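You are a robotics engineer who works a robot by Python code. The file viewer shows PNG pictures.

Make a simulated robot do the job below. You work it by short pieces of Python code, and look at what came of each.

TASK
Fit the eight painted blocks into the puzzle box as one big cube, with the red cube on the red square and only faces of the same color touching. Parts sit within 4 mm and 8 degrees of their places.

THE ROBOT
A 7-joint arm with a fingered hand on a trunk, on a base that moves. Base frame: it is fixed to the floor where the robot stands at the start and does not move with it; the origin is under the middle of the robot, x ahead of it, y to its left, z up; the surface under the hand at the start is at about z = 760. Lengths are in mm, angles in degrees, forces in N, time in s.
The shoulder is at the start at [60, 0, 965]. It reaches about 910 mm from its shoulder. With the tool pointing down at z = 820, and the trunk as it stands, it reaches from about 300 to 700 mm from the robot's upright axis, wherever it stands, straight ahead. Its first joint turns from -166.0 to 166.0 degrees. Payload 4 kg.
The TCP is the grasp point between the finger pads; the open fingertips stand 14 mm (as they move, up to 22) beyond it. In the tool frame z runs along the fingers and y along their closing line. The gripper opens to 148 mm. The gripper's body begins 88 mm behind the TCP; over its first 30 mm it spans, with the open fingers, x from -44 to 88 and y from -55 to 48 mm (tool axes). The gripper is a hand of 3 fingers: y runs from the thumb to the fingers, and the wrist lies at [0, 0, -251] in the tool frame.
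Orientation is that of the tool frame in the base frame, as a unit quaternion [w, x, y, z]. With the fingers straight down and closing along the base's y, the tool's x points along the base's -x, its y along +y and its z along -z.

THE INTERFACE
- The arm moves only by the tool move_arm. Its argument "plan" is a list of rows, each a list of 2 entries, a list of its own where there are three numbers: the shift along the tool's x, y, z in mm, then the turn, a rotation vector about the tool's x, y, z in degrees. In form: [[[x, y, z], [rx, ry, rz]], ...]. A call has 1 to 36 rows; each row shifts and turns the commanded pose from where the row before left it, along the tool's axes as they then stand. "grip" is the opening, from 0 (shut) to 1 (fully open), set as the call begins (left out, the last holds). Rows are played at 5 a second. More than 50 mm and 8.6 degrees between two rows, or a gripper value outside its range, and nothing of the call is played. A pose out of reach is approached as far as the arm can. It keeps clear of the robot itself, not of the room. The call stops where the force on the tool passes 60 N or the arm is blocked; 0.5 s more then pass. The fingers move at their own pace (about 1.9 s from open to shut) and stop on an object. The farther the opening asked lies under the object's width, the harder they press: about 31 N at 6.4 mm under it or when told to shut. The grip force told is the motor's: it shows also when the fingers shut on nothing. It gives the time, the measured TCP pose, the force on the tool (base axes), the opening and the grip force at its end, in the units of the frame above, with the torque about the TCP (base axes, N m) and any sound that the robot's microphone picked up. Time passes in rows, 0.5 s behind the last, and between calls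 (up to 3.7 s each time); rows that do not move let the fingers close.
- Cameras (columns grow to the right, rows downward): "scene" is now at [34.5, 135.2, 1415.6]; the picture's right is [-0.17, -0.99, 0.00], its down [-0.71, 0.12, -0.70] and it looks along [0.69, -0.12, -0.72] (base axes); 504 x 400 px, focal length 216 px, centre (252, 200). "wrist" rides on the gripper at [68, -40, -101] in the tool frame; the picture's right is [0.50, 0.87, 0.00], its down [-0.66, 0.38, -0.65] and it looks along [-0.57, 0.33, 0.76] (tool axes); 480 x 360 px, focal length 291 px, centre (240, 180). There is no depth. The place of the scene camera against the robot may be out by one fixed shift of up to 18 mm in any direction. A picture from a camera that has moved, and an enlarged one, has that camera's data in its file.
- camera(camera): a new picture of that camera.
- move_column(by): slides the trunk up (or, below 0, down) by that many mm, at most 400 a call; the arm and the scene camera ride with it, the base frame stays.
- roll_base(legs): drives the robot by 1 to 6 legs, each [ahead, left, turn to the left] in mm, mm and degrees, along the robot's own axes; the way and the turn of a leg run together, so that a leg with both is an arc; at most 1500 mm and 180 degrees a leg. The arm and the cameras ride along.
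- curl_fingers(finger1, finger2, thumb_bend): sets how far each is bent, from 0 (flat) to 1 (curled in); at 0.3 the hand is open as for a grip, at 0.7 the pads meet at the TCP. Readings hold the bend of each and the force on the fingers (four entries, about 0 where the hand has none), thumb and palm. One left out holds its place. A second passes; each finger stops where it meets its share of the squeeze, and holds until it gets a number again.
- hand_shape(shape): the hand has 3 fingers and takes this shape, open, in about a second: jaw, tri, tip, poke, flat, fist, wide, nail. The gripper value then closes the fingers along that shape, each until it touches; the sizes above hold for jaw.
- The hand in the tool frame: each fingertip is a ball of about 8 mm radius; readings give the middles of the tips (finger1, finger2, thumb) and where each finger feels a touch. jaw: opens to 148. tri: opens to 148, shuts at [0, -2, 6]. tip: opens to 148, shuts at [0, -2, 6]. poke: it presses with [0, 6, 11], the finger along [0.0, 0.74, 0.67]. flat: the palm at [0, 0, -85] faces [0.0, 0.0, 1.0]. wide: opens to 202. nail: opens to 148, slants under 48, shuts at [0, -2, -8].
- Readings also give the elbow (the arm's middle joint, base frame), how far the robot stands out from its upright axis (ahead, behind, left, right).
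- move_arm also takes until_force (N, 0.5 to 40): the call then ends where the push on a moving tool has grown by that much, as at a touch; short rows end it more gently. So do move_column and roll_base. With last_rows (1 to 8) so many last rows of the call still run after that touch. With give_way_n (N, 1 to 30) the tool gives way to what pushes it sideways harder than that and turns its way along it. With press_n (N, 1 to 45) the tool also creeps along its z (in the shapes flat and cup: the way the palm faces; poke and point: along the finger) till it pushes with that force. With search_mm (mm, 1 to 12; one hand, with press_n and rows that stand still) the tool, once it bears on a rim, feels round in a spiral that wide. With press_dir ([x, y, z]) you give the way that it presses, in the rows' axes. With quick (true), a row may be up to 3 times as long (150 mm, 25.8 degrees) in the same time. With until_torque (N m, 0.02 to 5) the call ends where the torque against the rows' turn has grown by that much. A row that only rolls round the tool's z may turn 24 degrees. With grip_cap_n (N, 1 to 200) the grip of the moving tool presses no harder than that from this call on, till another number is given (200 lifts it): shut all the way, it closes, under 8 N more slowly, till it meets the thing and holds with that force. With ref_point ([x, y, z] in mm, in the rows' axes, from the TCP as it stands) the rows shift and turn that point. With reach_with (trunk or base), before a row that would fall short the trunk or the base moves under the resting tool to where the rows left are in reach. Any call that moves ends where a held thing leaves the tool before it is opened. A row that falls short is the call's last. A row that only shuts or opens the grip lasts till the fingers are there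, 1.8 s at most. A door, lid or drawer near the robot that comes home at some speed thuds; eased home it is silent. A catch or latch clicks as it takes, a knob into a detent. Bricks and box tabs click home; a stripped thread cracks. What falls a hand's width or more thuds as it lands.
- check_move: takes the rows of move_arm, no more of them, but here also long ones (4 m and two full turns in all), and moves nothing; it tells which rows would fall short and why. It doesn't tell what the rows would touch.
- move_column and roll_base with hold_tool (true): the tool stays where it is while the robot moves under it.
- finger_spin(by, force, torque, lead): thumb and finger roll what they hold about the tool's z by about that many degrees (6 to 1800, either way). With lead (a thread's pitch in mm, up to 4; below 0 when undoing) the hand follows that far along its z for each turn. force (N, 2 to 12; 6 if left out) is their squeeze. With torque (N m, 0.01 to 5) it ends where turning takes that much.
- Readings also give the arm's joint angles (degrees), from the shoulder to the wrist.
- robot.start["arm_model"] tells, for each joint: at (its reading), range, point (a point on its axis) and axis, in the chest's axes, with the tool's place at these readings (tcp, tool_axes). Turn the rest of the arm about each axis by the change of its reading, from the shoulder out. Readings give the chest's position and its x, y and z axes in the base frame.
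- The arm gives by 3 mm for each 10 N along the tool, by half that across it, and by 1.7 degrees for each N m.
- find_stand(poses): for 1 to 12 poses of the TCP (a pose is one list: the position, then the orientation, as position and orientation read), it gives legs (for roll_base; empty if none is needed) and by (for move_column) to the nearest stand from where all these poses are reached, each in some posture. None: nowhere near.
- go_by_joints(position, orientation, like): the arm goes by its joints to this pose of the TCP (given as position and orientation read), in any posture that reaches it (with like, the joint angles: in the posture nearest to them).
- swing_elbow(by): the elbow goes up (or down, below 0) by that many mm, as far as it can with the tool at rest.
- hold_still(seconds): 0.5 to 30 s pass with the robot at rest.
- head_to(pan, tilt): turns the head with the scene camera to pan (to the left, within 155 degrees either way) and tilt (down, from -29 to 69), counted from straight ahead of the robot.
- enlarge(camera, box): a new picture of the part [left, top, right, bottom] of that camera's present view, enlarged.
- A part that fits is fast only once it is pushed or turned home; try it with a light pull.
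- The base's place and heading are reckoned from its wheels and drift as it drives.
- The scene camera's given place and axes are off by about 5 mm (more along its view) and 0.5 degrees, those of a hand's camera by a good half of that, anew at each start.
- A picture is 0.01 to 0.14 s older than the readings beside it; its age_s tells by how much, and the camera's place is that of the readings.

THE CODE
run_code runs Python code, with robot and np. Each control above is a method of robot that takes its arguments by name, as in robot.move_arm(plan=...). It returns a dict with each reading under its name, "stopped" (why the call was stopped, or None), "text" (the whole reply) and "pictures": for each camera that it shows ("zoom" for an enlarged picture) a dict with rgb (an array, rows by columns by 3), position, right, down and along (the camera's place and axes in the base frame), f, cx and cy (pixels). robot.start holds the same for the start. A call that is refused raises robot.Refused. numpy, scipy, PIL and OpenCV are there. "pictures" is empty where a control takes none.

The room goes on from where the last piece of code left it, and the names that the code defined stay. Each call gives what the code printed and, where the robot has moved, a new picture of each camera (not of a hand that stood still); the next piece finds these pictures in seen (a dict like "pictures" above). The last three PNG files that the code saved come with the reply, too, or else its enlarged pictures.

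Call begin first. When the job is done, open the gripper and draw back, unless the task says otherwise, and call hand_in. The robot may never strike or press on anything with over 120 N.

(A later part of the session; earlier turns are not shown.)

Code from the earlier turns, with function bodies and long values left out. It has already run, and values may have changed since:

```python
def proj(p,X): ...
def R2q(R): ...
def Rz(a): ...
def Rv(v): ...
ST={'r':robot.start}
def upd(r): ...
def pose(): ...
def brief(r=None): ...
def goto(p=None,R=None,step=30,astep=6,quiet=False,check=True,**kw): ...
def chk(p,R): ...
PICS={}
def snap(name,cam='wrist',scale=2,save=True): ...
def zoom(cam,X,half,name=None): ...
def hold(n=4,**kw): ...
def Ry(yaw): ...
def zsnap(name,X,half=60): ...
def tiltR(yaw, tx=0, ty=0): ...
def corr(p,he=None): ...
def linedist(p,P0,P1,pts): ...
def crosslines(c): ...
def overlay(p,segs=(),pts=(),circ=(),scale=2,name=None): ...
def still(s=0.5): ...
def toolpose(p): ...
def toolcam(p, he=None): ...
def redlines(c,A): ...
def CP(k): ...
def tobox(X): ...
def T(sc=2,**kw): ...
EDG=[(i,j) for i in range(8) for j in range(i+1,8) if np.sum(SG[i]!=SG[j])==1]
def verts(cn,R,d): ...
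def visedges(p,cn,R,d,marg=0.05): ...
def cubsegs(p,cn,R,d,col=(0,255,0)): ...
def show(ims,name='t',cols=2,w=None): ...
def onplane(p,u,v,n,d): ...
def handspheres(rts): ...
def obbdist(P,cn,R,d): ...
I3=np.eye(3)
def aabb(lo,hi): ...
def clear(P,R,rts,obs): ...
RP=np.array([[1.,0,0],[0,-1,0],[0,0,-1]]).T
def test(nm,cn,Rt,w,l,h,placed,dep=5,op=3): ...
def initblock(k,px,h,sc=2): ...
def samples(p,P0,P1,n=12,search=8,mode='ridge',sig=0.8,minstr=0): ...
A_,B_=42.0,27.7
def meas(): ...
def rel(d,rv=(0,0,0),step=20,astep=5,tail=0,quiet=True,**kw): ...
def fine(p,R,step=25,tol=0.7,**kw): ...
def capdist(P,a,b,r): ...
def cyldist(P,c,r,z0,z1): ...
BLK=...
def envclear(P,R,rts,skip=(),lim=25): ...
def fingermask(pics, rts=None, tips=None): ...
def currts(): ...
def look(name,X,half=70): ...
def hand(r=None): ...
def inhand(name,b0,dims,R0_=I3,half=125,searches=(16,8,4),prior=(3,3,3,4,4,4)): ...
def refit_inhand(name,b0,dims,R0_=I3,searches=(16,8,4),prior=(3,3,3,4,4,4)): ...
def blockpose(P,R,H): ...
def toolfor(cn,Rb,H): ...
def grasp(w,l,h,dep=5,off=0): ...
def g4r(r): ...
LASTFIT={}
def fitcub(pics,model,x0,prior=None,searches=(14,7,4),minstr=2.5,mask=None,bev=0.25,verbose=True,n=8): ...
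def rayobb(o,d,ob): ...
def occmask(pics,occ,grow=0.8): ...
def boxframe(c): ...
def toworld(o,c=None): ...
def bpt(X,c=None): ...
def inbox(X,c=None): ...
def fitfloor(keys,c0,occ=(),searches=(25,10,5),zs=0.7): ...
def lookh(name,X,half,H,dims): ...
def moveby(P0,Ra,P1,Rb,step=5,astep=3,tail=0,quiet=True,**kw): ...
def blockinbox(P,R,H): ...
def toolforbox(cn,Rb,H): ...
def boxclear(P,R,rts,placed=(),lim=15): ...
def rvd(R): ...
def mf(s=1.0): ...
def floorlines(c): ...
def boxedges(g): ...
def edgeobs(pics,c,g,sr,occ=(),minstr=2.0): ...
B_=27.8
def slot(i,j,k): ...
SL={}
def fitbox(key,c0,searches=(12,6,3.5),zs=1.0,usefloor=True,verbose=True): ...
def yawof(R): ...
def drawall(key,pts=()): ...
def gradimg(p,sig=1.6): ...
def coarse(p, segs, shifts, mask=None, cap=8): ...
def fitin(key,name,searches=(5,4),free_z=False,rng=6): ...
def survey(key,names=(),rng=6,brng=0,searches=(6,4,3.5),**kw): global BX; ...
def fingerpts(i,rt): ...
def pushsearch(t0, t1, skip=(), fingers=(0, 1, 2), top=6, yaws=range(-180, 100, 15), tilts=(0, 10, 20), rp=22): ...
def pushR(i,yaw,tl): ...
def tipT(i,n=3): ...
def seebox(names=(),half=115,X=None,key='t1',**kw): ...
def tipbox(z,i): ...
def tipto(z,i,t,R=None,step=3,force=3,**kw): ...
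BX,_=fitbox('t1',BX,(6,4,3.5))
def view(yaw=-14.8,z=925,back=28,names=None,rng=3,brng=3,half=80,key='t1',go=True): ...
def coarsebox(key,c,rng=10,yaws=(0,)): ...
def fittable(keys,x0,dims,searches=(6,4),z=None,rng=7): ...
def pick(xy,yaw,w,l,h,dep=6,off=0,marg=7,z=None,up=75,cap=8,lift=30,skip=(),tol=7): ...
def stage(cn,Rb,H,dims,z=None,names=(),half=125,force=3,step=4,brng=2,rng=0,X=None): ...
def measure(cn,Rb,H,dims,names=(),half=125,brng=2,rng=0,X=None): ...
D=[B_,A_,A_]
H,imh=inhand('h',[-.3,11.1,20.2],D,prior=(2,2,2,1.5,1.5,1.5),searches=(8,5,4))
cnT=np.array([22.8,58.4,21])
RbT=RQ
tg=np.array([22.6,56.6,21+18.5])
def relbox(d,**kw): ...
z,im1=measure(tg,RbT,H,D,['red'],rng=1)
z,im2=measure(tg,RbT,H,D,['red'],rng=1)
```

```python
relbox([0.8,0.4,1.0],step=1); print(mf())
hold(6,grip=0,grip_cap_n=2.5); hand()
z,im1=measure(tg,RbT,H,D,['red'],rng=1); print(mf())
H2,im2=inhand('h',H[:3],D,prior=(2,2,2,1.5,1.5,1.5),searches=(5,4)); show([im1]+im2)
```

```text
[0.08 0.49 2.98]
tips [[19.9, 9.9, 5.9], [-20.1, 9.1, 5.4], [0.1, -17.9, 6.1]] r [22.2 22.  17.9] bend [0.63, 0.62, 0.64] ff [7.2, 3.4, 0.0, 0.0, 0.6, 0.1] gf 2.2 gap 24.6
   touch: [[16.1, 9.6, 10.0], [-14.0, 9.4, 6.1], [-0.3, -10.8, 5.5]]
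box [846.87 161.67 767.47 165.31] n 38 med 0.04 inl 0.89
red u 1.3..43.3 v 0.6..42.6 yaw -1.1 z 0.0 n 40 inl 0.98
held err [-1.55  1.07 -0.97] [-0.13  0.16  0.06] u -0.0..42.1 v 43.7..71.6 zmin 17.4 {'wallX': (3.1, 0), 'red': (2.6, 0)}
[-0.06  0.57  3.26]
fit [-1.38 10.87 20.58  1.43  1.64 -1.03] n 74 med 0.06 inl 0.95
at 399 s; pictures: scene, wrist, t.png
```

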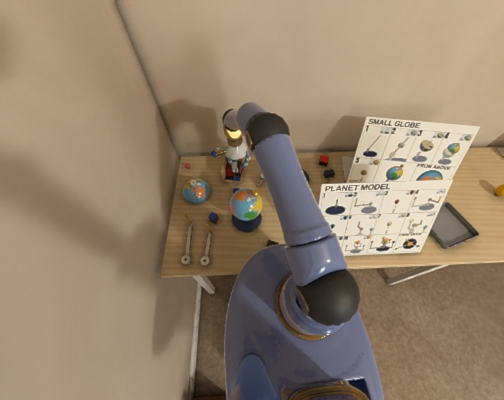

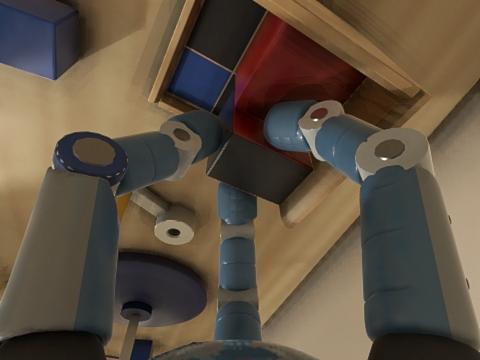

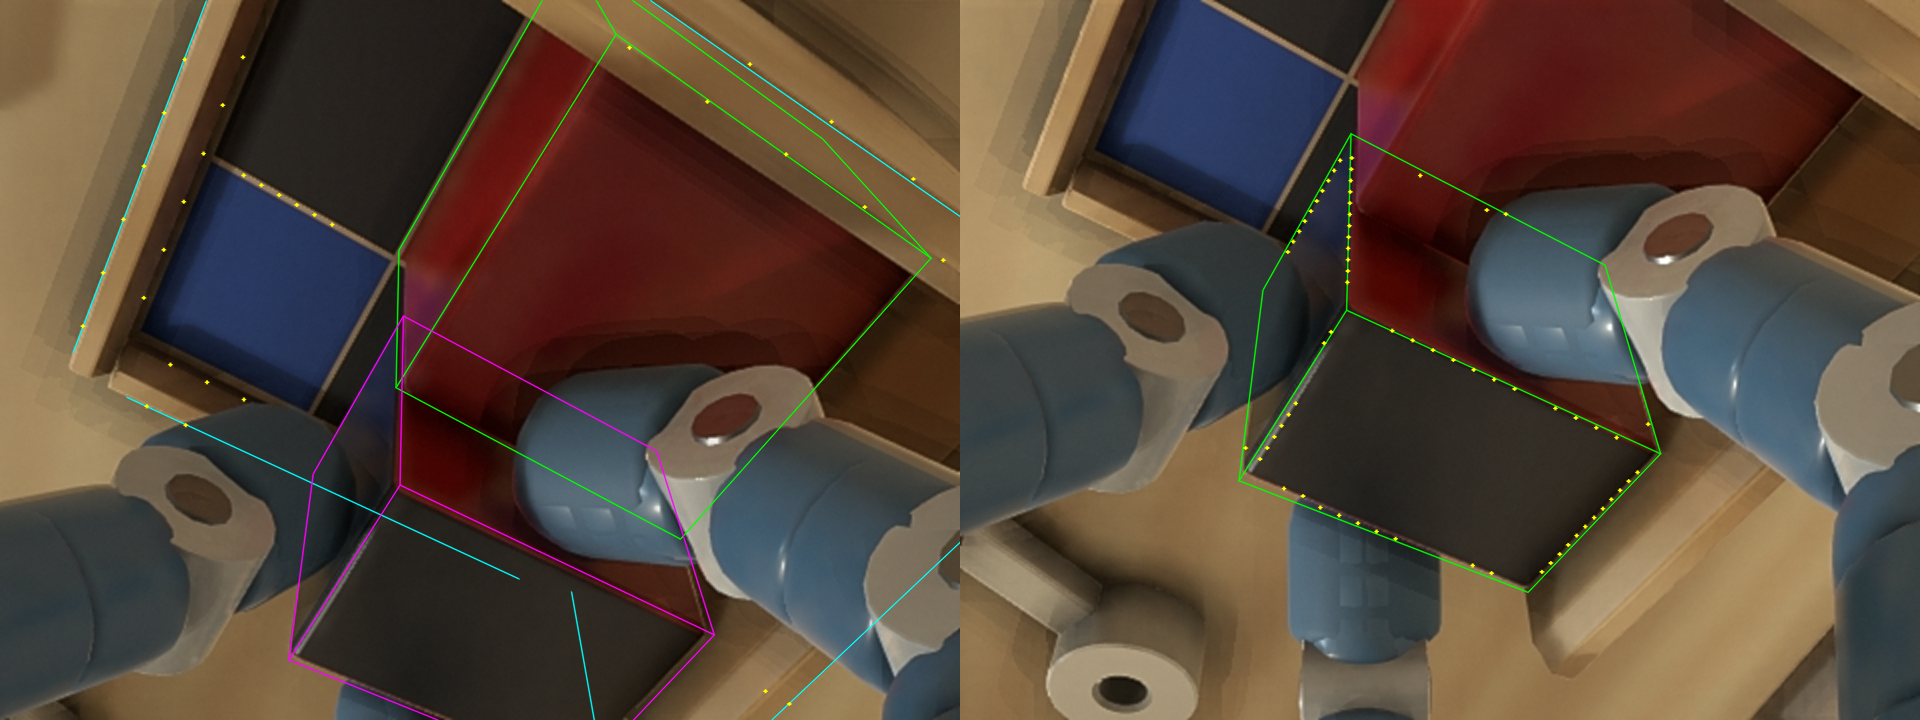

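```python
H[:3]=H2[:3]
for i in range(3):
    relbox([0.2,-0.2,0.8],step=1); f=mf(); print(f)
    if f[2]<0.6: break
z,im1=measure(tg,RbT,H,D,['red'],rng=1); hand(); show([im1])
```

```text
[-0.4   0.15  3.36]
[-0.17 -0.34  1.58]
[-0.2   0.13 -0.42]
box [846.48 162.77 766.88 165.33] n 42 med 0.04 inl 0.9
red u 1.2..43.2 v 0.5..42.5 yaw -0.8 z 0.0 n 41 inl 1.0
held err [-0.23  1.5  -0.51] [ 0.06 -0.05  0.01] u 1.3..43.4 v 44.2..72.0 zmin 18.0 {'wallX': (4.2, 0), 'red': (3.4, 0)}
tips [[19.9, 10.5, 5.5], [-18.8, 10.8, 5.5], [-0.8, -18.6, 5.6]] r [22.5 21.7 18.6] bend [0.62, 0.62, 0.64] ff [2.9, 3.1, 0.0, 0.0, 0.4, 0.0] gf 2.2 gap 26.1
   touch: [[14.0, 10.5, 5.2], [-13.6, 10.0, 5.9], [0.4, -9.6, 5.1]]
at 403 s; pictures: scene, wrist, t.png
```

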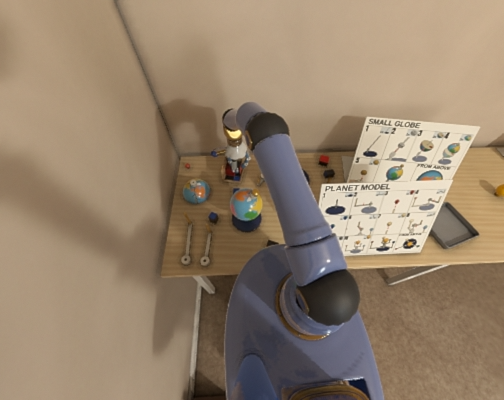

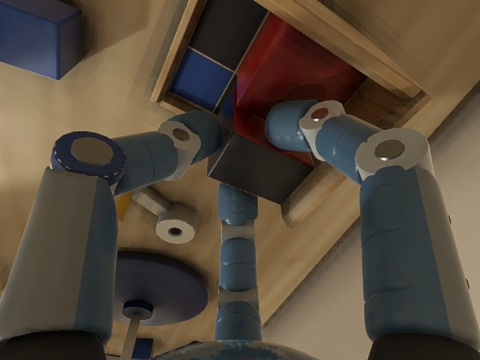

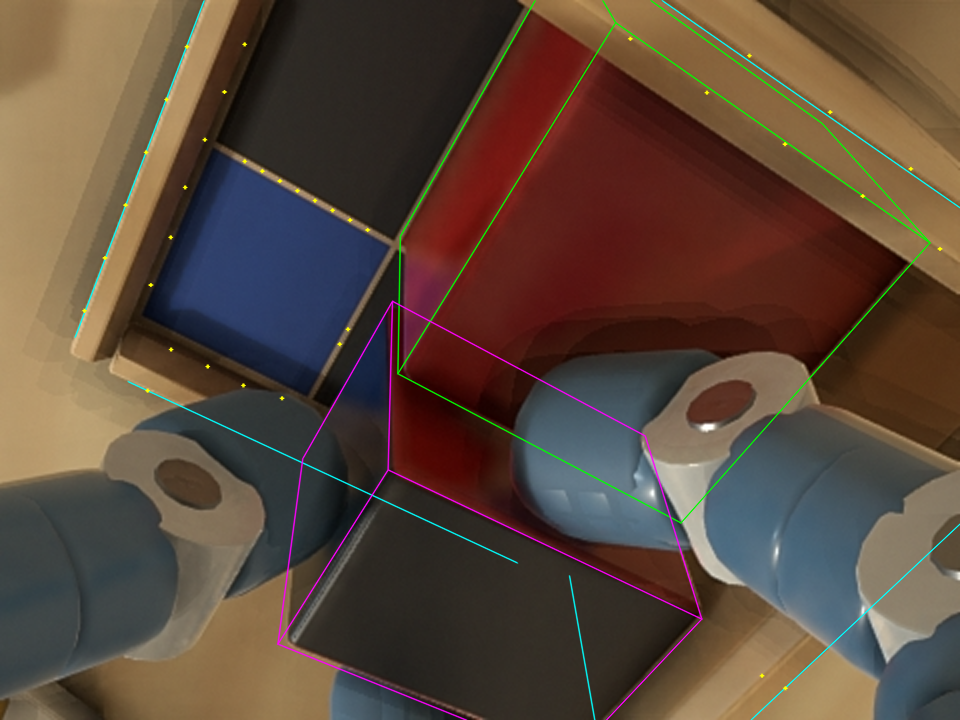

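```python
relbox([0,-0.7,0],step=1); print(mf())
r=upd(robot.curl_fingers(finger1=0.595,finger2=0.595,thumb_bend=0.61)); brief(); hand()
print([l for l in r['text'].split('\n') if 'sound' in l.lower() or 'left' in l.lower()])
SL['rbb']=(np.array([22.3,57.7,21]),I3,np.array([A_,B_,A_]))
z,im1=seebox(['red','rbb'],rng=2,brng=2,half=125)
relbox([3,2,25],step=4,until_force=3); relbox([5,0,50],step=15)
hold(5,grip=0.8,grip_cap_n=8)
im2=view(0,back=15); show([im1,im2])
```

```text
[-0.05 -0.06 -0.28]
t 406.1 stop None p [852.5, 148.5, 826.4] y [ 0.96 -0.26  0.01] z [ 0.01 -0.01 -1.  ] F [-0.5, -0.7, 0.3] gap 26.9 gf 0.1 J [-14.4, 65.4, 1.2, 61.2, -2.5, 53.1, 31.3]
tips [[24.6, 13.7, 6.1], [-24.5, 12.9, 5.6], [0.5, -22.2, 6.4]] r [28.2 27.7 22.2] bend [0.6, 0.6, 0.62] ff [0.0, 0.1, 0.0, 0.0, 0.1, 0.0] gf 0.1 gap 26.9
['trunk travel left (down, up): [-569.0, 21.0]']
box [846.99 161.95 768.13 165.6 ] n 38 med 0.05 inl 0.87
red u 1.4..43.4 v 0.3..42.3 yaw 0.8 z 0.0 n 40 inl 0.92
rbb u -0.8..41.2 v 44.5..72.3 yaw 2.1 z 0.0 n 44 inl 0.82
box [847.12 164.45 764.86 165.29] n 95 med 0.12 inl 0.88
red u 1.4..43.4 v 0.3..42.3 yaw -0.5 z 0.0 n 75 inl 1.0
rbb u 5.2..47.2 v 44.5..72.3 yaw 0.5 z 0.0 n 81 inl 0.85
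at 417 s; pictures: scene, wrist, t.png
```

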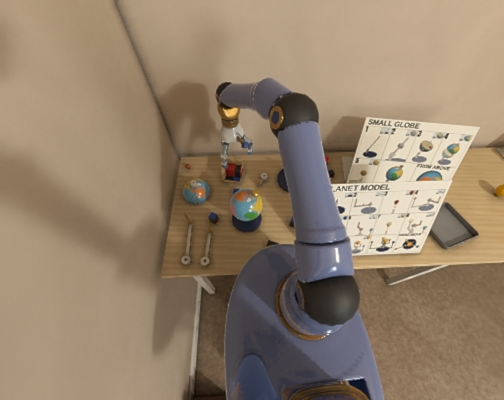

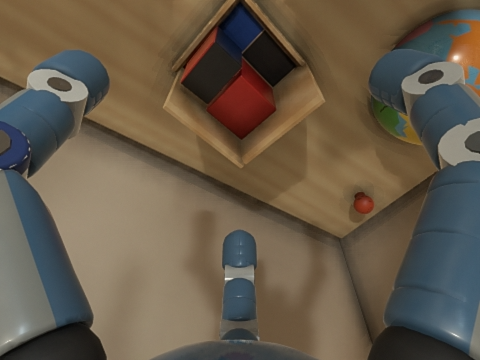

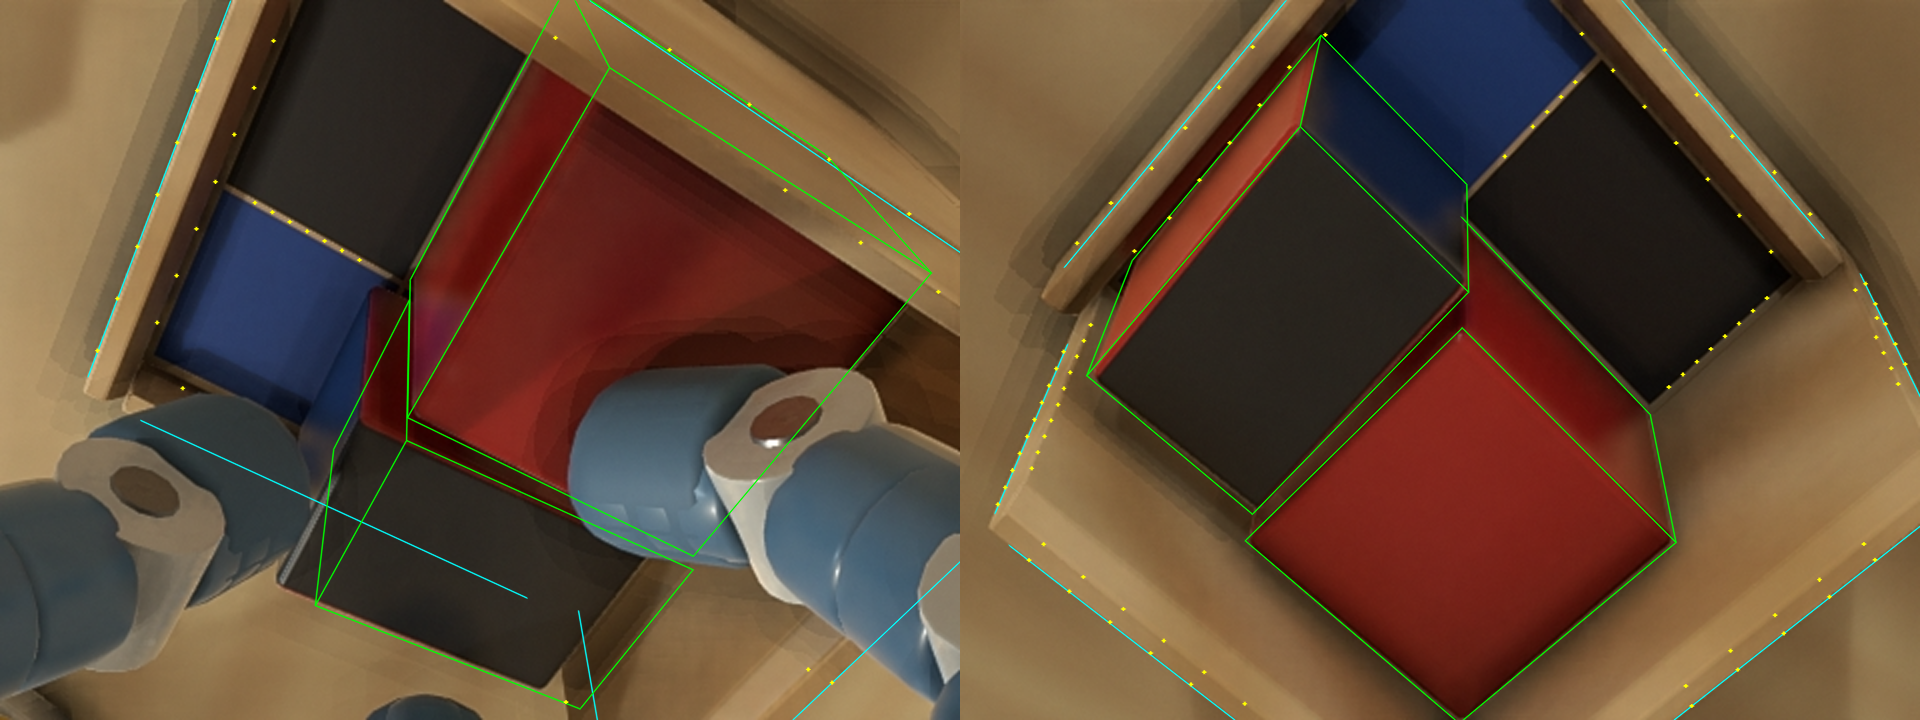

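```python
TZ=760.0
def tonear(xb=20):
    P,R=pose(); goto([P[0],P[1],1050],step=25,quiet=True); goto([640,60,1080],Ry(-20),quiet=True)
    bx,by,_=ST['r']['robot x, y, heading']
    r=upd(robot.roll_base(legs=[[xb-bx,-by,0]])); brief(); print(r['robot x, y, heading'])
def tobox_(xb=210):
    P,R=pose(); goto([P[0],P[1],1060],step=20,quiet=True); goto([450,100,1070],quiet=True,step=20)
    bx,by,_=ST['r']['robot x, y, heading']
    r=upd(robot.roll_base(legs=[[xb-bx,-by,0]])); brief(); print(r['robot x, y, heading'])
tonear()
goto([450,40,960],Ry(-28)); still(.5)
f=snap('n4f',save=False)
show([overlay(corr(f),sum([cubsegs(corr(f),*BLK[k]) for k in ('RB1','BB1','BB2')],[]))])
```

```text
t 421.8 stop None p [447.8, 63.5, 1079.7] y [ 0.34  0.94 -0.01] z [-0.01 -0.01 -1.  ] F [-1.0, -0.4, 0.0] gap 116.3 gf 0.1 J [14.7, 8.8, 27.0, 112.9, -4.8, 59.8, -56.1]
[14.0, 2.2, -0.3]
t 423.2 stop None p [449.0, 41.2, 960.6] y [ 0.47  0.88 -0.  ] z [-0. -0. -1.] F [0.6, 1.1, -0.1] gap 116.3 gf 0.1 J [12.5, 20.5, 21.6, 122.2, -12.0, 39.3, -45.0]
at 424 s; pictures: scene, wrist, t.png
```

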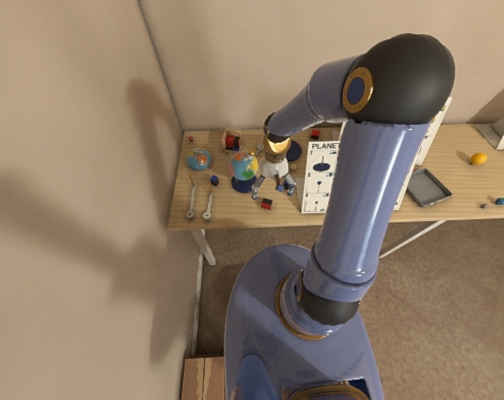

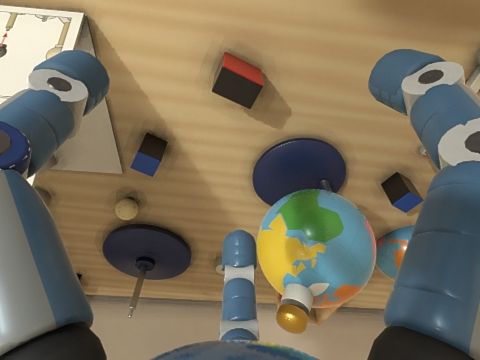

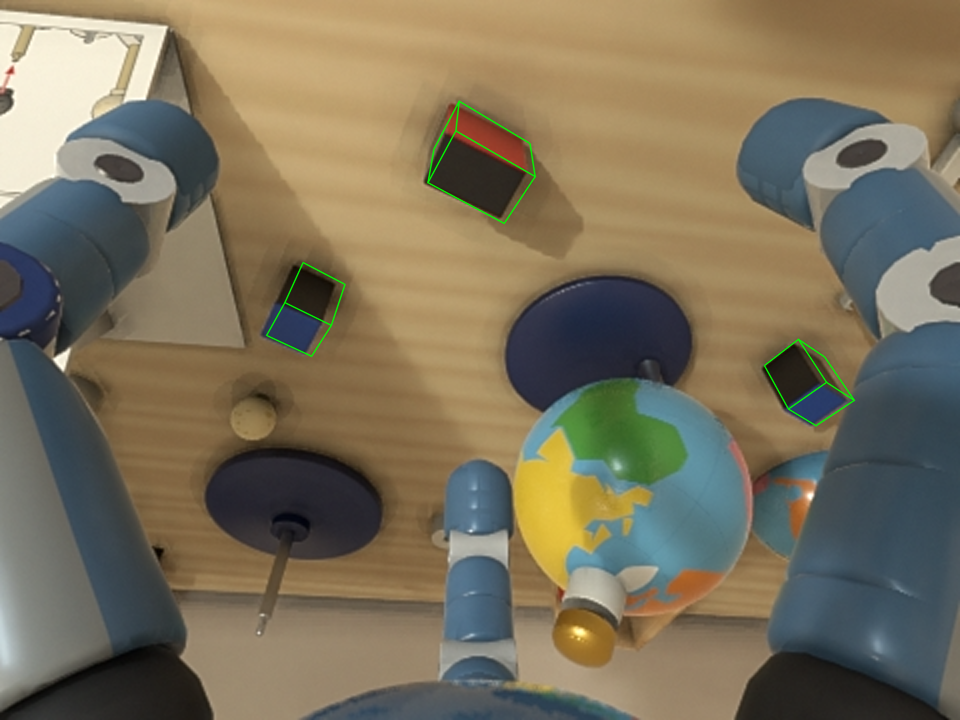

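```python
H=pick([487,39.5],-28,B_,A_,A_,dep=4,skip=('RB1',))
```

```text
clear {} {}
fine err [-0.57  0.49 -0.43] [ 0.22 -0.01  0.01] J [9.2, 34.9, 15.9, 117.4, -18.7, 30.1, -41.9]
fit [486.68  38.91 -24.35] n 76 med 0.07 inl 0.99
fit [485.81  39.8  -24.02] n 63 med 0.07 inl 1.0
fit [486.03  38.73 -23.96] n 69 med 0.18 inl 1.0
at grasp err [ 0.62 -0.75  0.21]
tips [[20.3, 11.2, 4.9], [-20.1, 9.7, 5.4], [-0.8, -3.7, 4.7]] r [23.2 22.3  3.7] bend [0.63, 0.63, 0.7] ff [6.2, 6.2, 0.0, 0.0, 5.2, 0.1] gf 8.1 gap 13.8
   touch: [[14.0, 9.9, 5.0], [-13.3, 9.9, 5.1], [0.1, 2.0, 4.9]]
tips [[20.3, 11.2, 4.9], [-20.1, 9.7, 5.4], [-0.8, -3.7, 4.7]] r [23.2 22.3  3.7] bend [0.62, 0.63, 0.7] ff [6.1, 6.1, 0.1, 0.0, 5.2, 0.0] gf 8.1 gap 13.7
   touch: [[14.0, 10.5, 4.4], [-13.5, 10.1, 4.8], [0.3, 1.7, 5.5]]
fit [-0.86 12.36 23.22  1.23  0.31 -0.42] n 27 med 0.12 inl 1.0
at 438 s; pictures: scene, wrist, t.png
```

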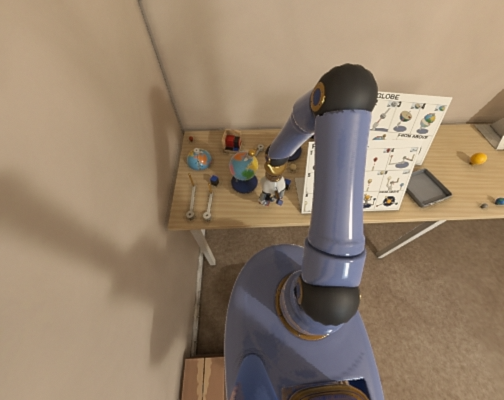

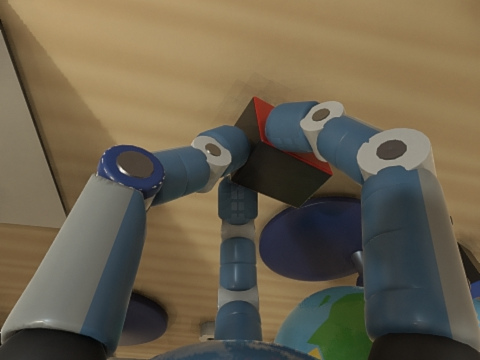

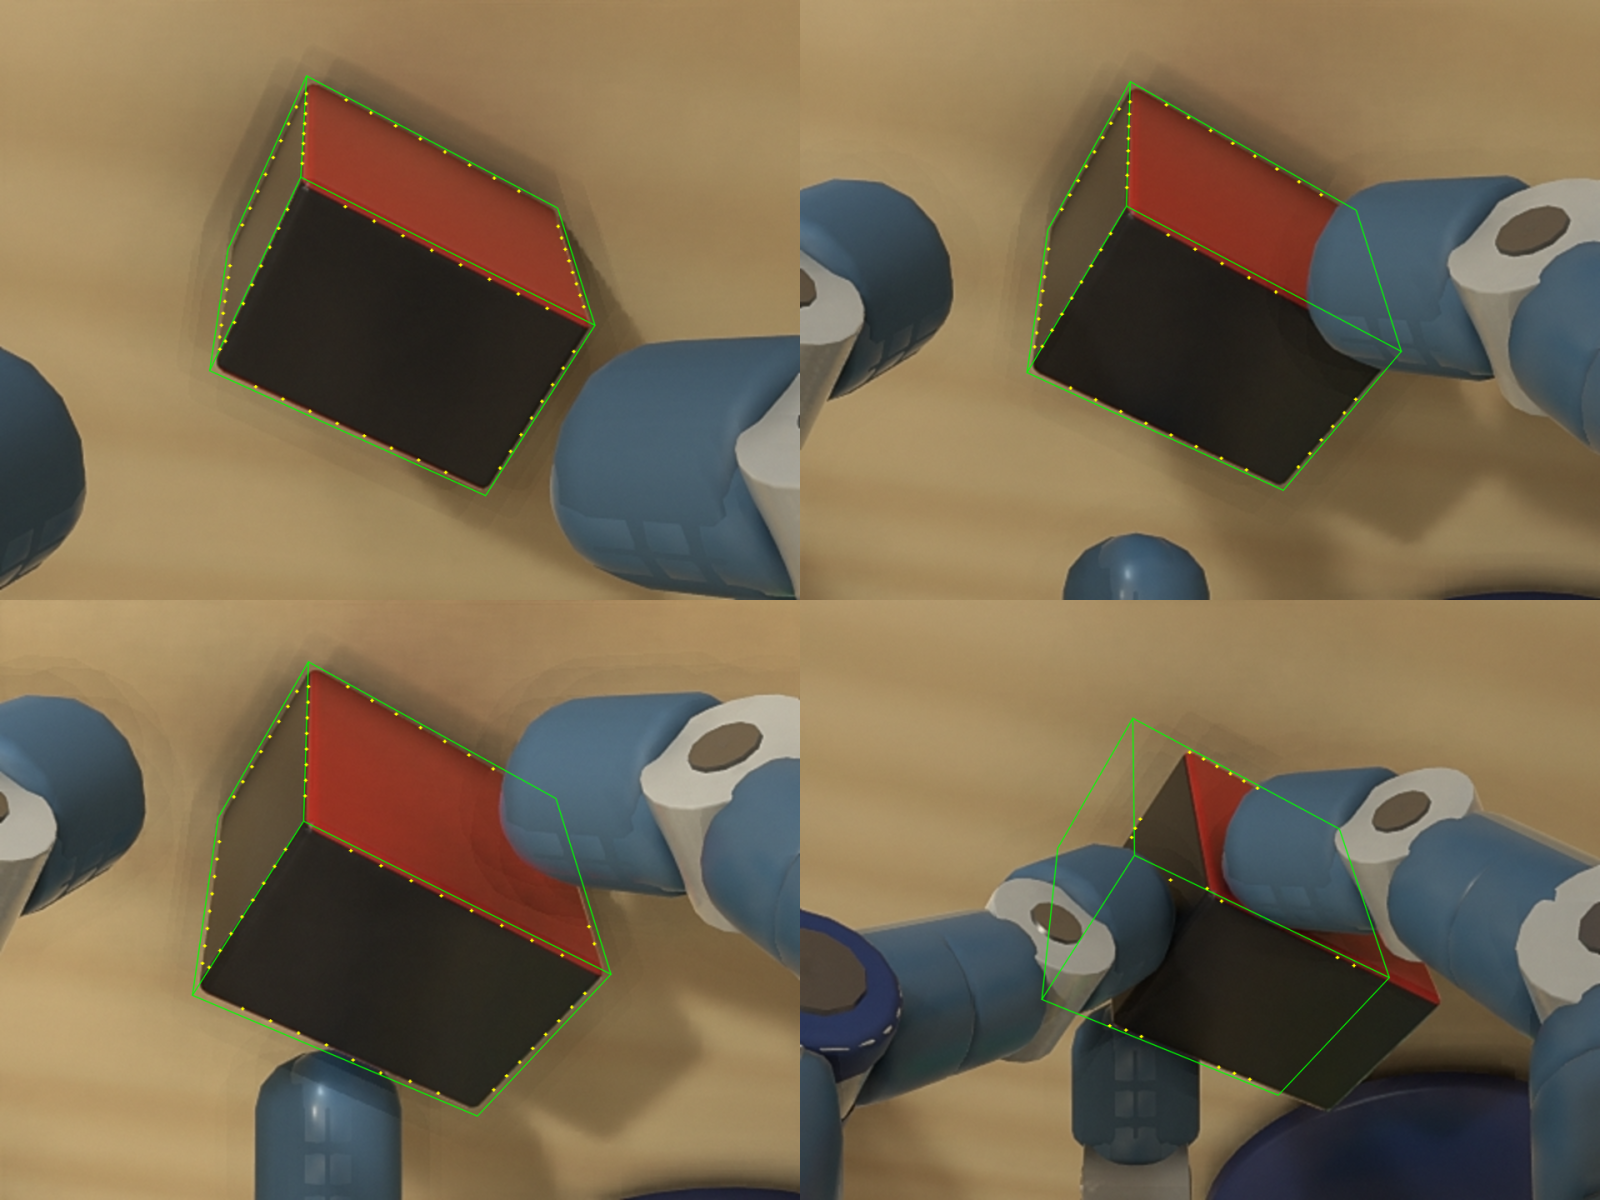

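```python
def inhand(name,b0,dims,R0_=I3,half=125,searches=(6,4),prior=(2,2,2,1.5,1.5,1.5),rng=(1.5,5,3)):
    still(.5); p=robot.camera(camera='wrist')['pictures']['wrist']
    u,v=proj(toolcam(p),b0)[0]; hh=half*.75; u=min(max(u,half),480-half); v=min(max(v,hh),360-hh)
    z=robot.enlarge(camera='wrist',box=[int(u-half),int(v-hh),int(u+half),int(v+hh)])['pictures']['zoom']
    z['tool']=toolpose(z); z['rts']=currts(); PICS[name]=z
    t=toolcam(z); t['tool']=(np.zeros(3),I3); b0=np.array(b0,float); mask=fingermask([t])
    if rng:
        V=verts(b0,R0_,np.array(dims)-.7); segs=[(V[EDG[e][0]],V[EDG[e][1]],1 if sil else .6) for e,sil in visedges(t,b0,R0_,dims)]
        gr=[np.array(g) for g in __import__('itertools').product(*[np.arange(-r,r+.01,.75) for r in rng])]
        i,s_=coarse(t,segs,[(g,I3,b0) for g in gr],mask,cap=12); b0=b0+gr[i]
    return fitcub([t],lambda x:(x[:3],Rv(x[3:])@R0_,dims),[*b0,0,0,0],prior=prior,bev=.35,mask=mask,searches=searches,n=12)
H,ims=inhand('h',[0,23,22],D)
rel([0,0,-26],step=5); r=rel([0,0,-8],step=1,until_force=2)
P,R=meas(); cb,Rb=blockpose(P,R,H); print(cb)
upd(robot.curl_fingers(finger1=0.57,finger2=0.57,thumb_bend=0.6)); rel([0,0,40],step=8)
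def r2bend(r): return float(np.interp(r,[6,15,21,28,34,45,82],[.70,.66,.63,.595,.56,.5,.3]))
def closeon(w,l,b,cap=8,thumb=True):
    hold(1,grip_cap_n=cap)
    upd(robot.curl_fingers(finger1=0.7,finger2=0.7)); still(.8); hand()
    if thumb: upd(robot.curl_fingers(thumb_bend=r2bend(max(6,l/2-b[1]+1)))); still(.6); hand()
def pick(xy,yaw,w,l,h,dep=6,off=0,marg=7,z=None,up=75,cap=8,lift=30,skip=(),tol=7,thumb=True):
    z=TZ if z is None else z
    b,rts=grasp(w,l,h,dep,off); ro=max((w/2+8+marg*.866)/.866,l/2-b[1]+8+marg)
    dims=[w,l,h]; x=np.array([xy[0],xy[1],yaw],float); allims=[]
    def tgt(hgt): R=Ry(x[2]); return np.array([x[0],x[1],z+h/2+hgt])-R@b,R
    P,R=tgt(0); print('clear',envclear(P,R,[ro]*3,skip),envclear(P+[0,0,40],R,[ro]*3,skip))
    r=fine(*tgt(up),step=15,grip=g4r(ro),tol=2)
    for hgt in (20,0,None):
        if r['stopped']: show(allims); return None
        zz=look('pk',[x[0],x[1],z+h/2],80 if hgt==20 else 105)
        x2,ims=fittable(['pk'],x,dims,z=z,rng=7 if hgt==20 else 2.4); allims+=ims
        if np.linalg.norm(x2[:2]-x[:2])>tol or LASTFIT['inl']<0.7 or LASTFIT['n']<25 or LASTFIT['score']<3.5:
            print('block not where expected',LASTFIT); show(allims); return None
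        x=x2
        if hgt is None:
            e=tgt(0)[0]-zz['tool'][0]; print('at grasp err',e)
            if np.linalg.norm(e[:2])>1.0: moveby(*zz['tool'],zz['tool'][0]+[e[0],e[1],0],zz['tool'][1])
        else: r=moveby(*zz['tool'],*tgt(hgt),step=4,until_force=4)
    closeon(w,l,b,cap,thumb)
    if lift: rel([0,0,lift],step=6); hand()
    H,ims=inhand('h',b,dims); show(allims+ims,cols=2,w=1600)
    return H
H=pick(cb[:2],-24,B_,A_,A_,dep=4,skip=('RB1',),lift=10)
```

```text
fit [-0.36 22.37 23.3   3.25  0.   -0.75] n 62 med 0.08 inl 0.97
t 441.9 stop stopped in row 7: the force on the tool changed by as much as was asked; the commanded pose now lies on the row's line, as far along as the tool got p [479.3, 29.4, 801.4] y [0.41 0.91 0.01] z [-0.    0.01 -1.  ] F [-0.8, -0.9, 1.6] gap 14.8 gf 8.3 J [5.9, 45.9, 11.6, 116.0, -23.9, 20.2, -41.5]
[489.73  50.41 778.24]
clear {} {}
fine err [-0.38 -1.3   0.01] [ 0.25  0.13 -0.07] J [8.5, 35.5, 17.1, 116.5, -20.1, 30.8, -43.3]
fit [489.53  51.34 -25.2 ] n 76 med 0.08 inl 1.0
fit [489.91  50.73 -24.76] n 64 med 0.11 inl 1.0
fit [490.38  50.64 -24.93] n 68 med 0.07 inl 1.0
at grasp err [ 1.06  0.78 -2.23]
tips [[19.3, 10.5, 9.4], [-20.6, 11.2, 10.0], [-0.5, -31.8, 6.6]] r [22.  23.4 31.8] bend [0.61, 0.6, 0.57] ff [1.9, 2.1, 0.1, 0.0, 0.0, 0.1] gf 2.8 gap 31.8
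   touch: [[13.7, 10.1, 10.8], [-14.7, 11.3, 10.0], -]
tips [[20.2, 11.1, 9.3], [-20.6, 11.2, 10.0], [-0.4, -22.2, 8.0]] r [23.  23.4 22.2] bend [0.61, 0.6, 0.64] ff [1.9, 2.2, 0.0, 0.0, 0.1, 0.0] gf 2.2 gap 24.5
   touch: [[13.1, 10.9, 9.5], [-15.6, 11.0, 9.4], -]
tips [[20.2, 11.1, 9.3], [-20.6, 11.2, 10.0], [-0.4, -22.2, 8.0]] r [23.  23.4 22.2] bend [0.61, 0.6, 0.64] ff [2.0, 2.1, 0.1, 0.1, 0.1, 0.1] gf 1.9 gap 24.5
   touch: [[12.8, 9.8, 9.6], [-14.8, 11.3, 10.3], -]
fit [-0.84  9.29 24.31 -1.1   1.56  0.04] n 79 med 0.05 inl 0.99
at 458 s; pictures: scene, wrist, t.png
```

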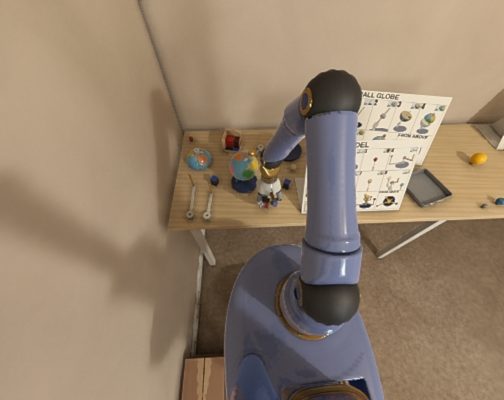

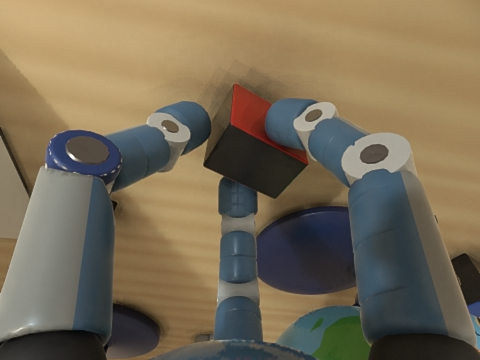

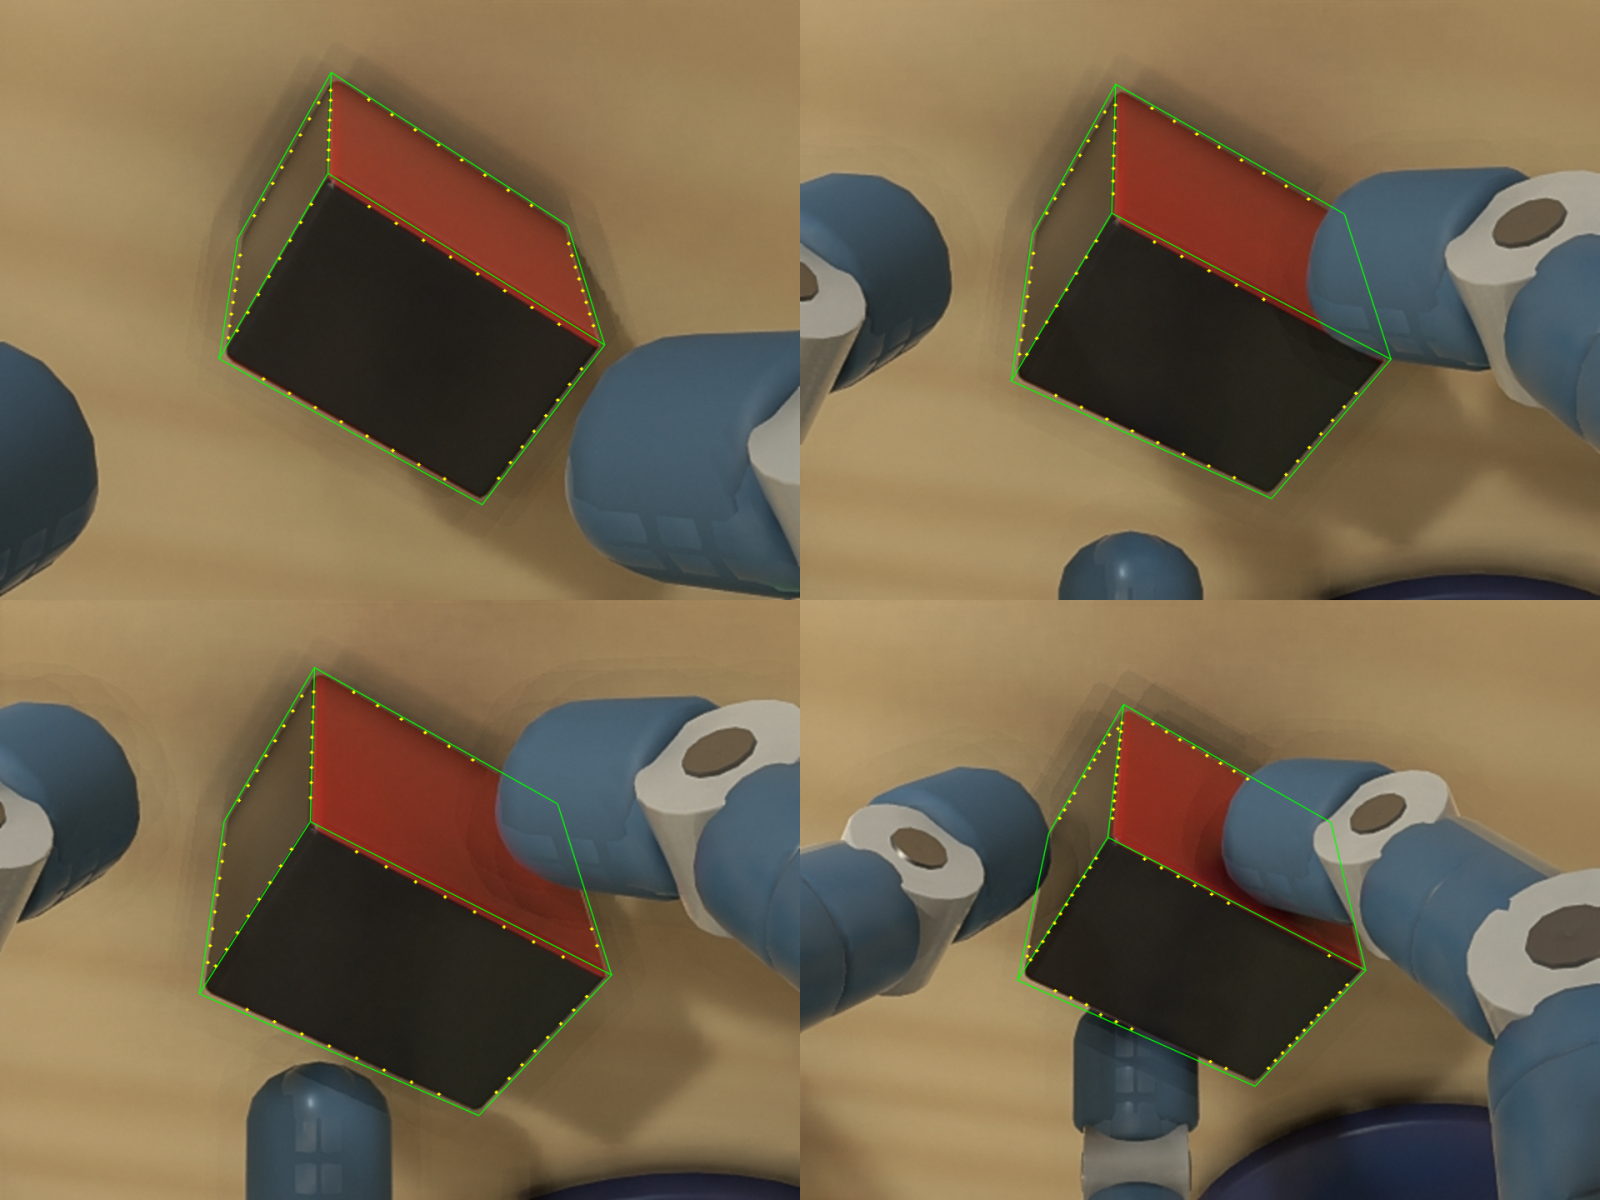

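```python
rel([0,0,-6],step=3)
hold(8,grip=0,grip_cap_n=8); hand()
rel([0,0,20],step=5); hand()
H,ims=inhand('h',[-.5,10.5,21.5],D); show(ims)
```

```text
tips [[19.1, 9.3, 7.9], [-19.3, 8.8, 9.3], [0.4, -16.9, 6.1]] r [21.2 21.1 16.9] bend [0.62, 0.62, 0.66] ff [11.9, 11.7, 0.0, 0.0, 8.9, 0.0] gf 7.6 gap 14.0
   touch: [[14.0, 9.2, 8.7], [-14.0, 8.6, 9.8], [-0.9, -12.0, 7.3]]
tips [[19.5, 10.0, 9.6], [-19.2, 9.6, 9.3], [0.0, -16.1, 6.0]] r [21.9 21.4 16.1] bend [0.62, 0.62, 0.66] ff [12.5, 12.3, 0.0, 0.1, 8.4, 0.0] gf 7.6 gap 13.6
   touch: [[13.3, 10.2, 8.3], [-13.8, 9.6, 8.0], [0.2, -11.3, 7.1]]
fit [-0.4   9.71 23.17  1.13  0.49 -0.5 ] n 62 med 0.04 inl 1.0
at 463 s; pictures: scene, wrist, t.png
```

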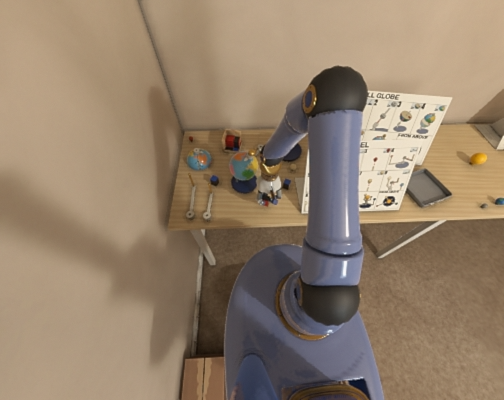

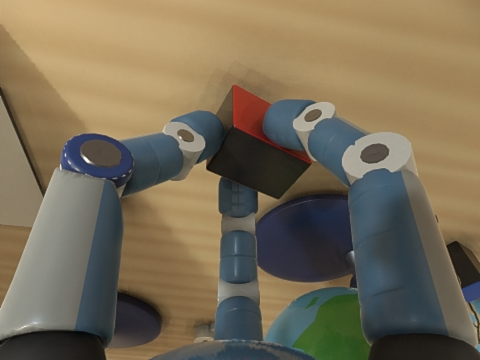

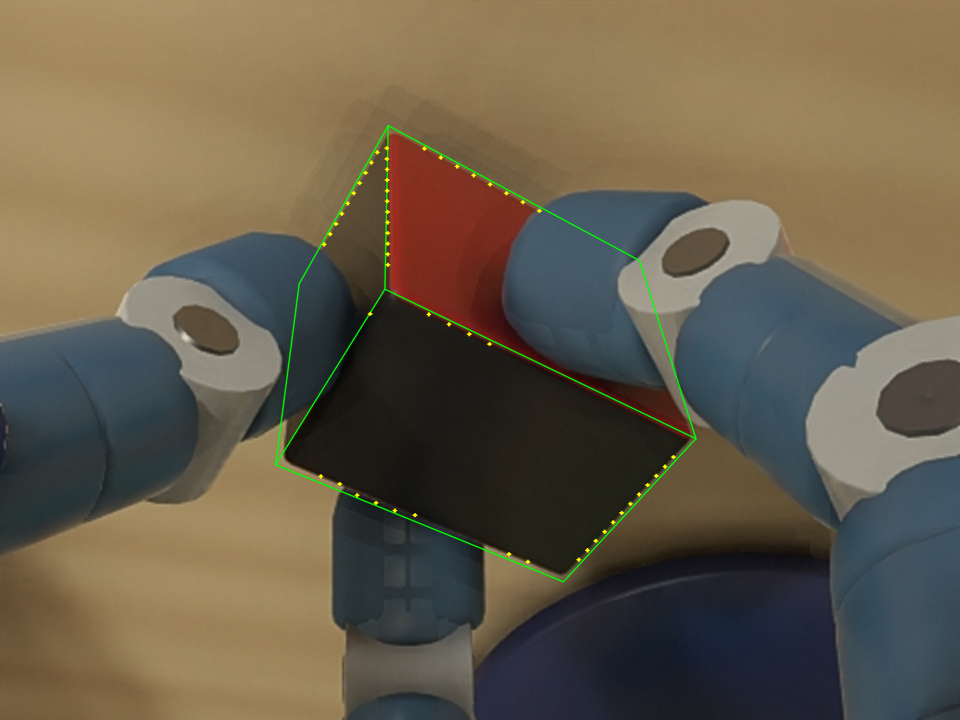

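```python
del BLK['RB1']
tobox_()
goto([800,160,1040],Ry(-14.8),quiet=True)
goto([822,150,945],Ry(-14.8),step=15)
H,imh=inhand('h',H[:3],D,rng=(1,1.5,1.5)); hand(); H[3:]*=.5
z=lookh('t1',bpt([36,36,25]),90,H,D)
im=survey('t1',['red','rbb'],rng=2,brng=8); show(imh+[im])
```

```text
t 469.0 stop None p [639.6, 96.5, 1072.1] y [ 0.42  0.91 -0.01] z [-0.   -0.01 -1.  ] F [-0.8, -0.9, -0.3] gap 13.5 gf 7.9 J [9.8, 10.9, 27.7, 112.0, -6.1, 58.7, -44.7]
[205.1, -1.6, -0.5]
t 472.9 stop None p [820.8, 150.2, 943.1] y [0.26 0.97 0.  ] z [ 0.  0. -1.] F [0.5, 0.8, 0.5] gap 14.1 gf 7.8 J [-2.4, 51.4, 23.2, 71.2, -20.4, 61.1, -48.2]
fit [-0.54  9.98 23.12  2.11  1.06 -0.03] n 61 med 0.05 inl 0.98
tips [[19.5, 10.0, 9.6], [-19.2, 9.6, 9.3], [0.0, -16.1, 6.0]] r [21.9 21.4 16.1] bend [0.62, 0.62, 0.66] ff [13.2, 13.3, 0.0, 0.1, 5.5, 0.0] gf 8.5 gap 14.1
   touch: [[13.4, 9.1, 8.8], [-12.4, 10.9, 8.9], [-0.6, -10.2, 5.6]]
box [848.91 161.77 766.21 165.49] n 85 med 0.14 inl 0.84
red u 1.8..43.8 v 1.2..43.2 yaw -0.1 z 0.0 n 17 inl 1.0
rbb u 6.0..48.0 v 44.6..72.4 yaw 0.6 z 0.0 n 74 inl 0.93
at 474 s; pictures: scene, wrist, t.png
```

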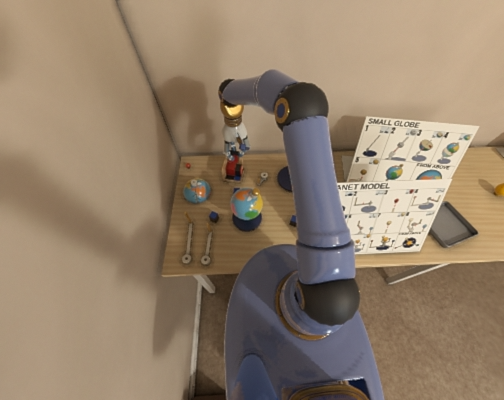

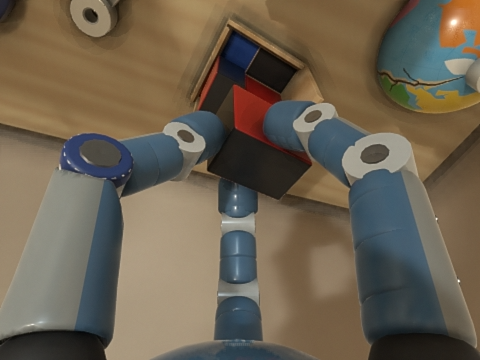

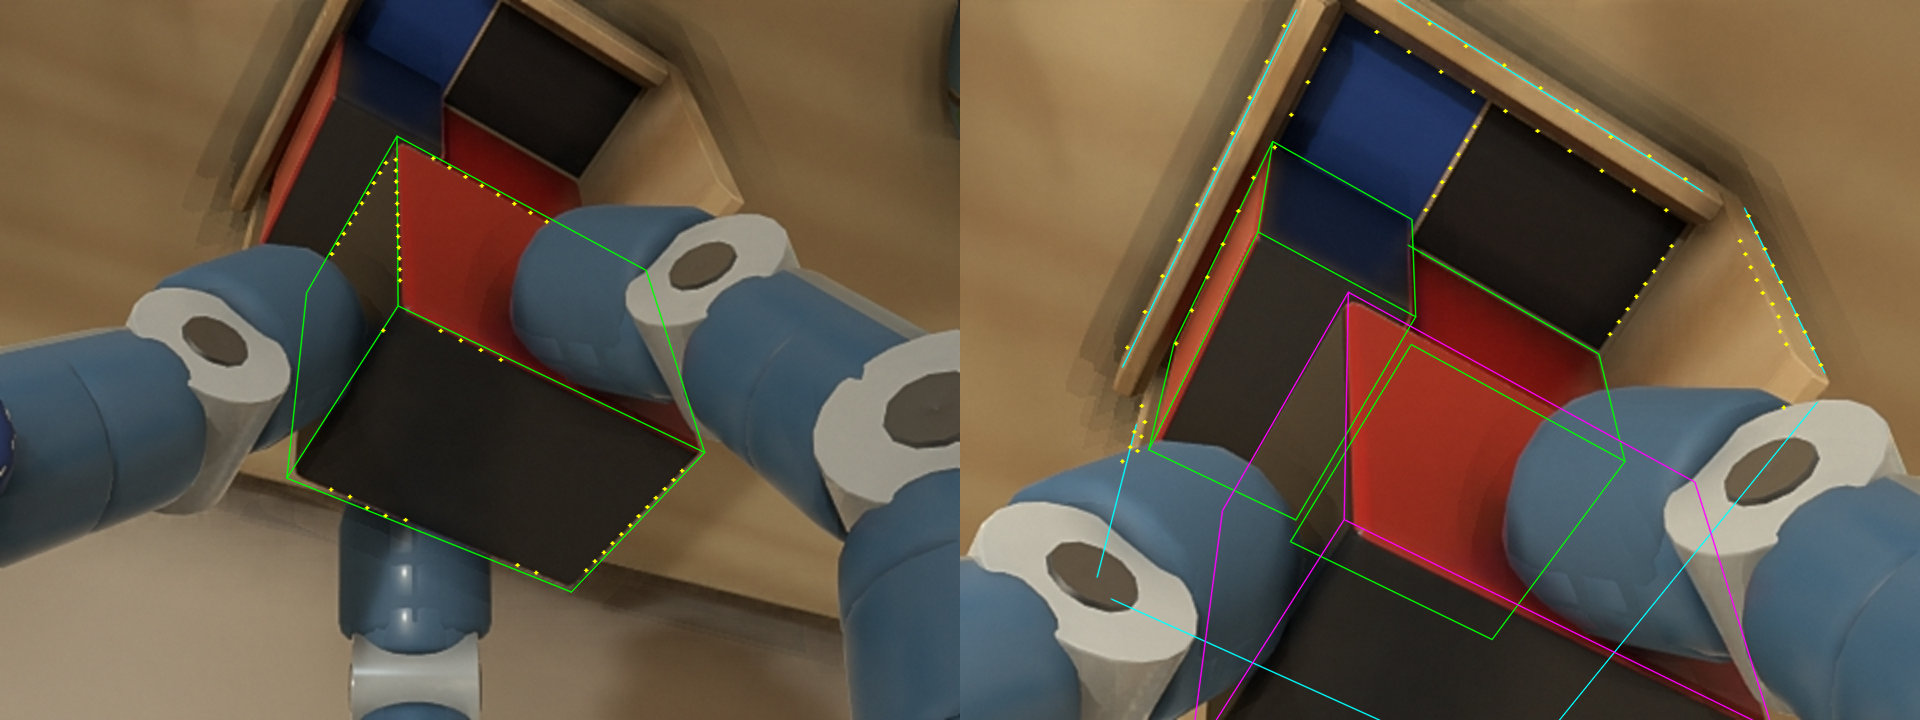

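```python
def reH(H,D,rng=None):
    H2,im=inhand('h',H[:3],D,R0_=Rv(H[3:]),rng=rng,searches=(5,3.5),prior=(1.5,1.5,1.5,2,1.5,1.5))
    return np.r_[H2[:3],rvd(Rv(H2[3:])@Rv(H[3:]))],im
H[3]=2.3; H,imh=reH(H,D); print(H)
RbT=RP
z,im1=stage(np.array([67,48,21+55]),RbT,H,D,z,names=['rbb'],rng=1.5,step=8)
z,im2=stage(np.array([66,48,21+20]),RbT,H,D,z,names=['rbb'],rng=1.5,step=4); show(imh+[im1,im2],cols=3,w=1920); hand()
```

```text
fit [-0.65 10.07 23.3   0.03  0.69 -0.02] n 61 med 0.05 inl 1.0
[-0.65 10.07 23.3   2.33  1.22 -0.05]
box [849.02 161.36 766.99 165.6 ] n 66 med 0.1 inl 0.76
rbb u 5.3..47.3 v 44.6..72.4 yaw -3.0 z 0.0 n 24 inl 0.96
held err [-3.06  0.3  -0.23] [0.56 0.07 0.18] u 49.9..77.9 v 27.1..69.6 zmin 54.6 {}
box [849.64 163.13 765.93 166.15] n 49 med 0.1 inl 0.94
rbb u 5.5..47.5 v 45.6..73.4 yaw 0.7 z 0.0 n 22 inl 1.0
held err [3.47 2.26 1.61] [-0.   -0.06 -0.94] u 55.2..83.7 v 29.0..71.5 zmin 21.6 {}
tips [[19.5, 10.0, 9.6], [-19.2, 9.6, 9.3], [0.0, -16.1, 6.0]] r [21.9 21.4 16.1] bend [0.62, 0.62, 0.66] ff [13.3, 13.0, 0.0, 0.1, 5.5, 0.0] gf 8.0 gap 14.1
   touch: [[14.1, 9.2, 9.4], [-14.3, 9.9, 8.8], [0.1, -10.3, 6.2]]
at 481 s; pictures: scene, wrist, t.png
```

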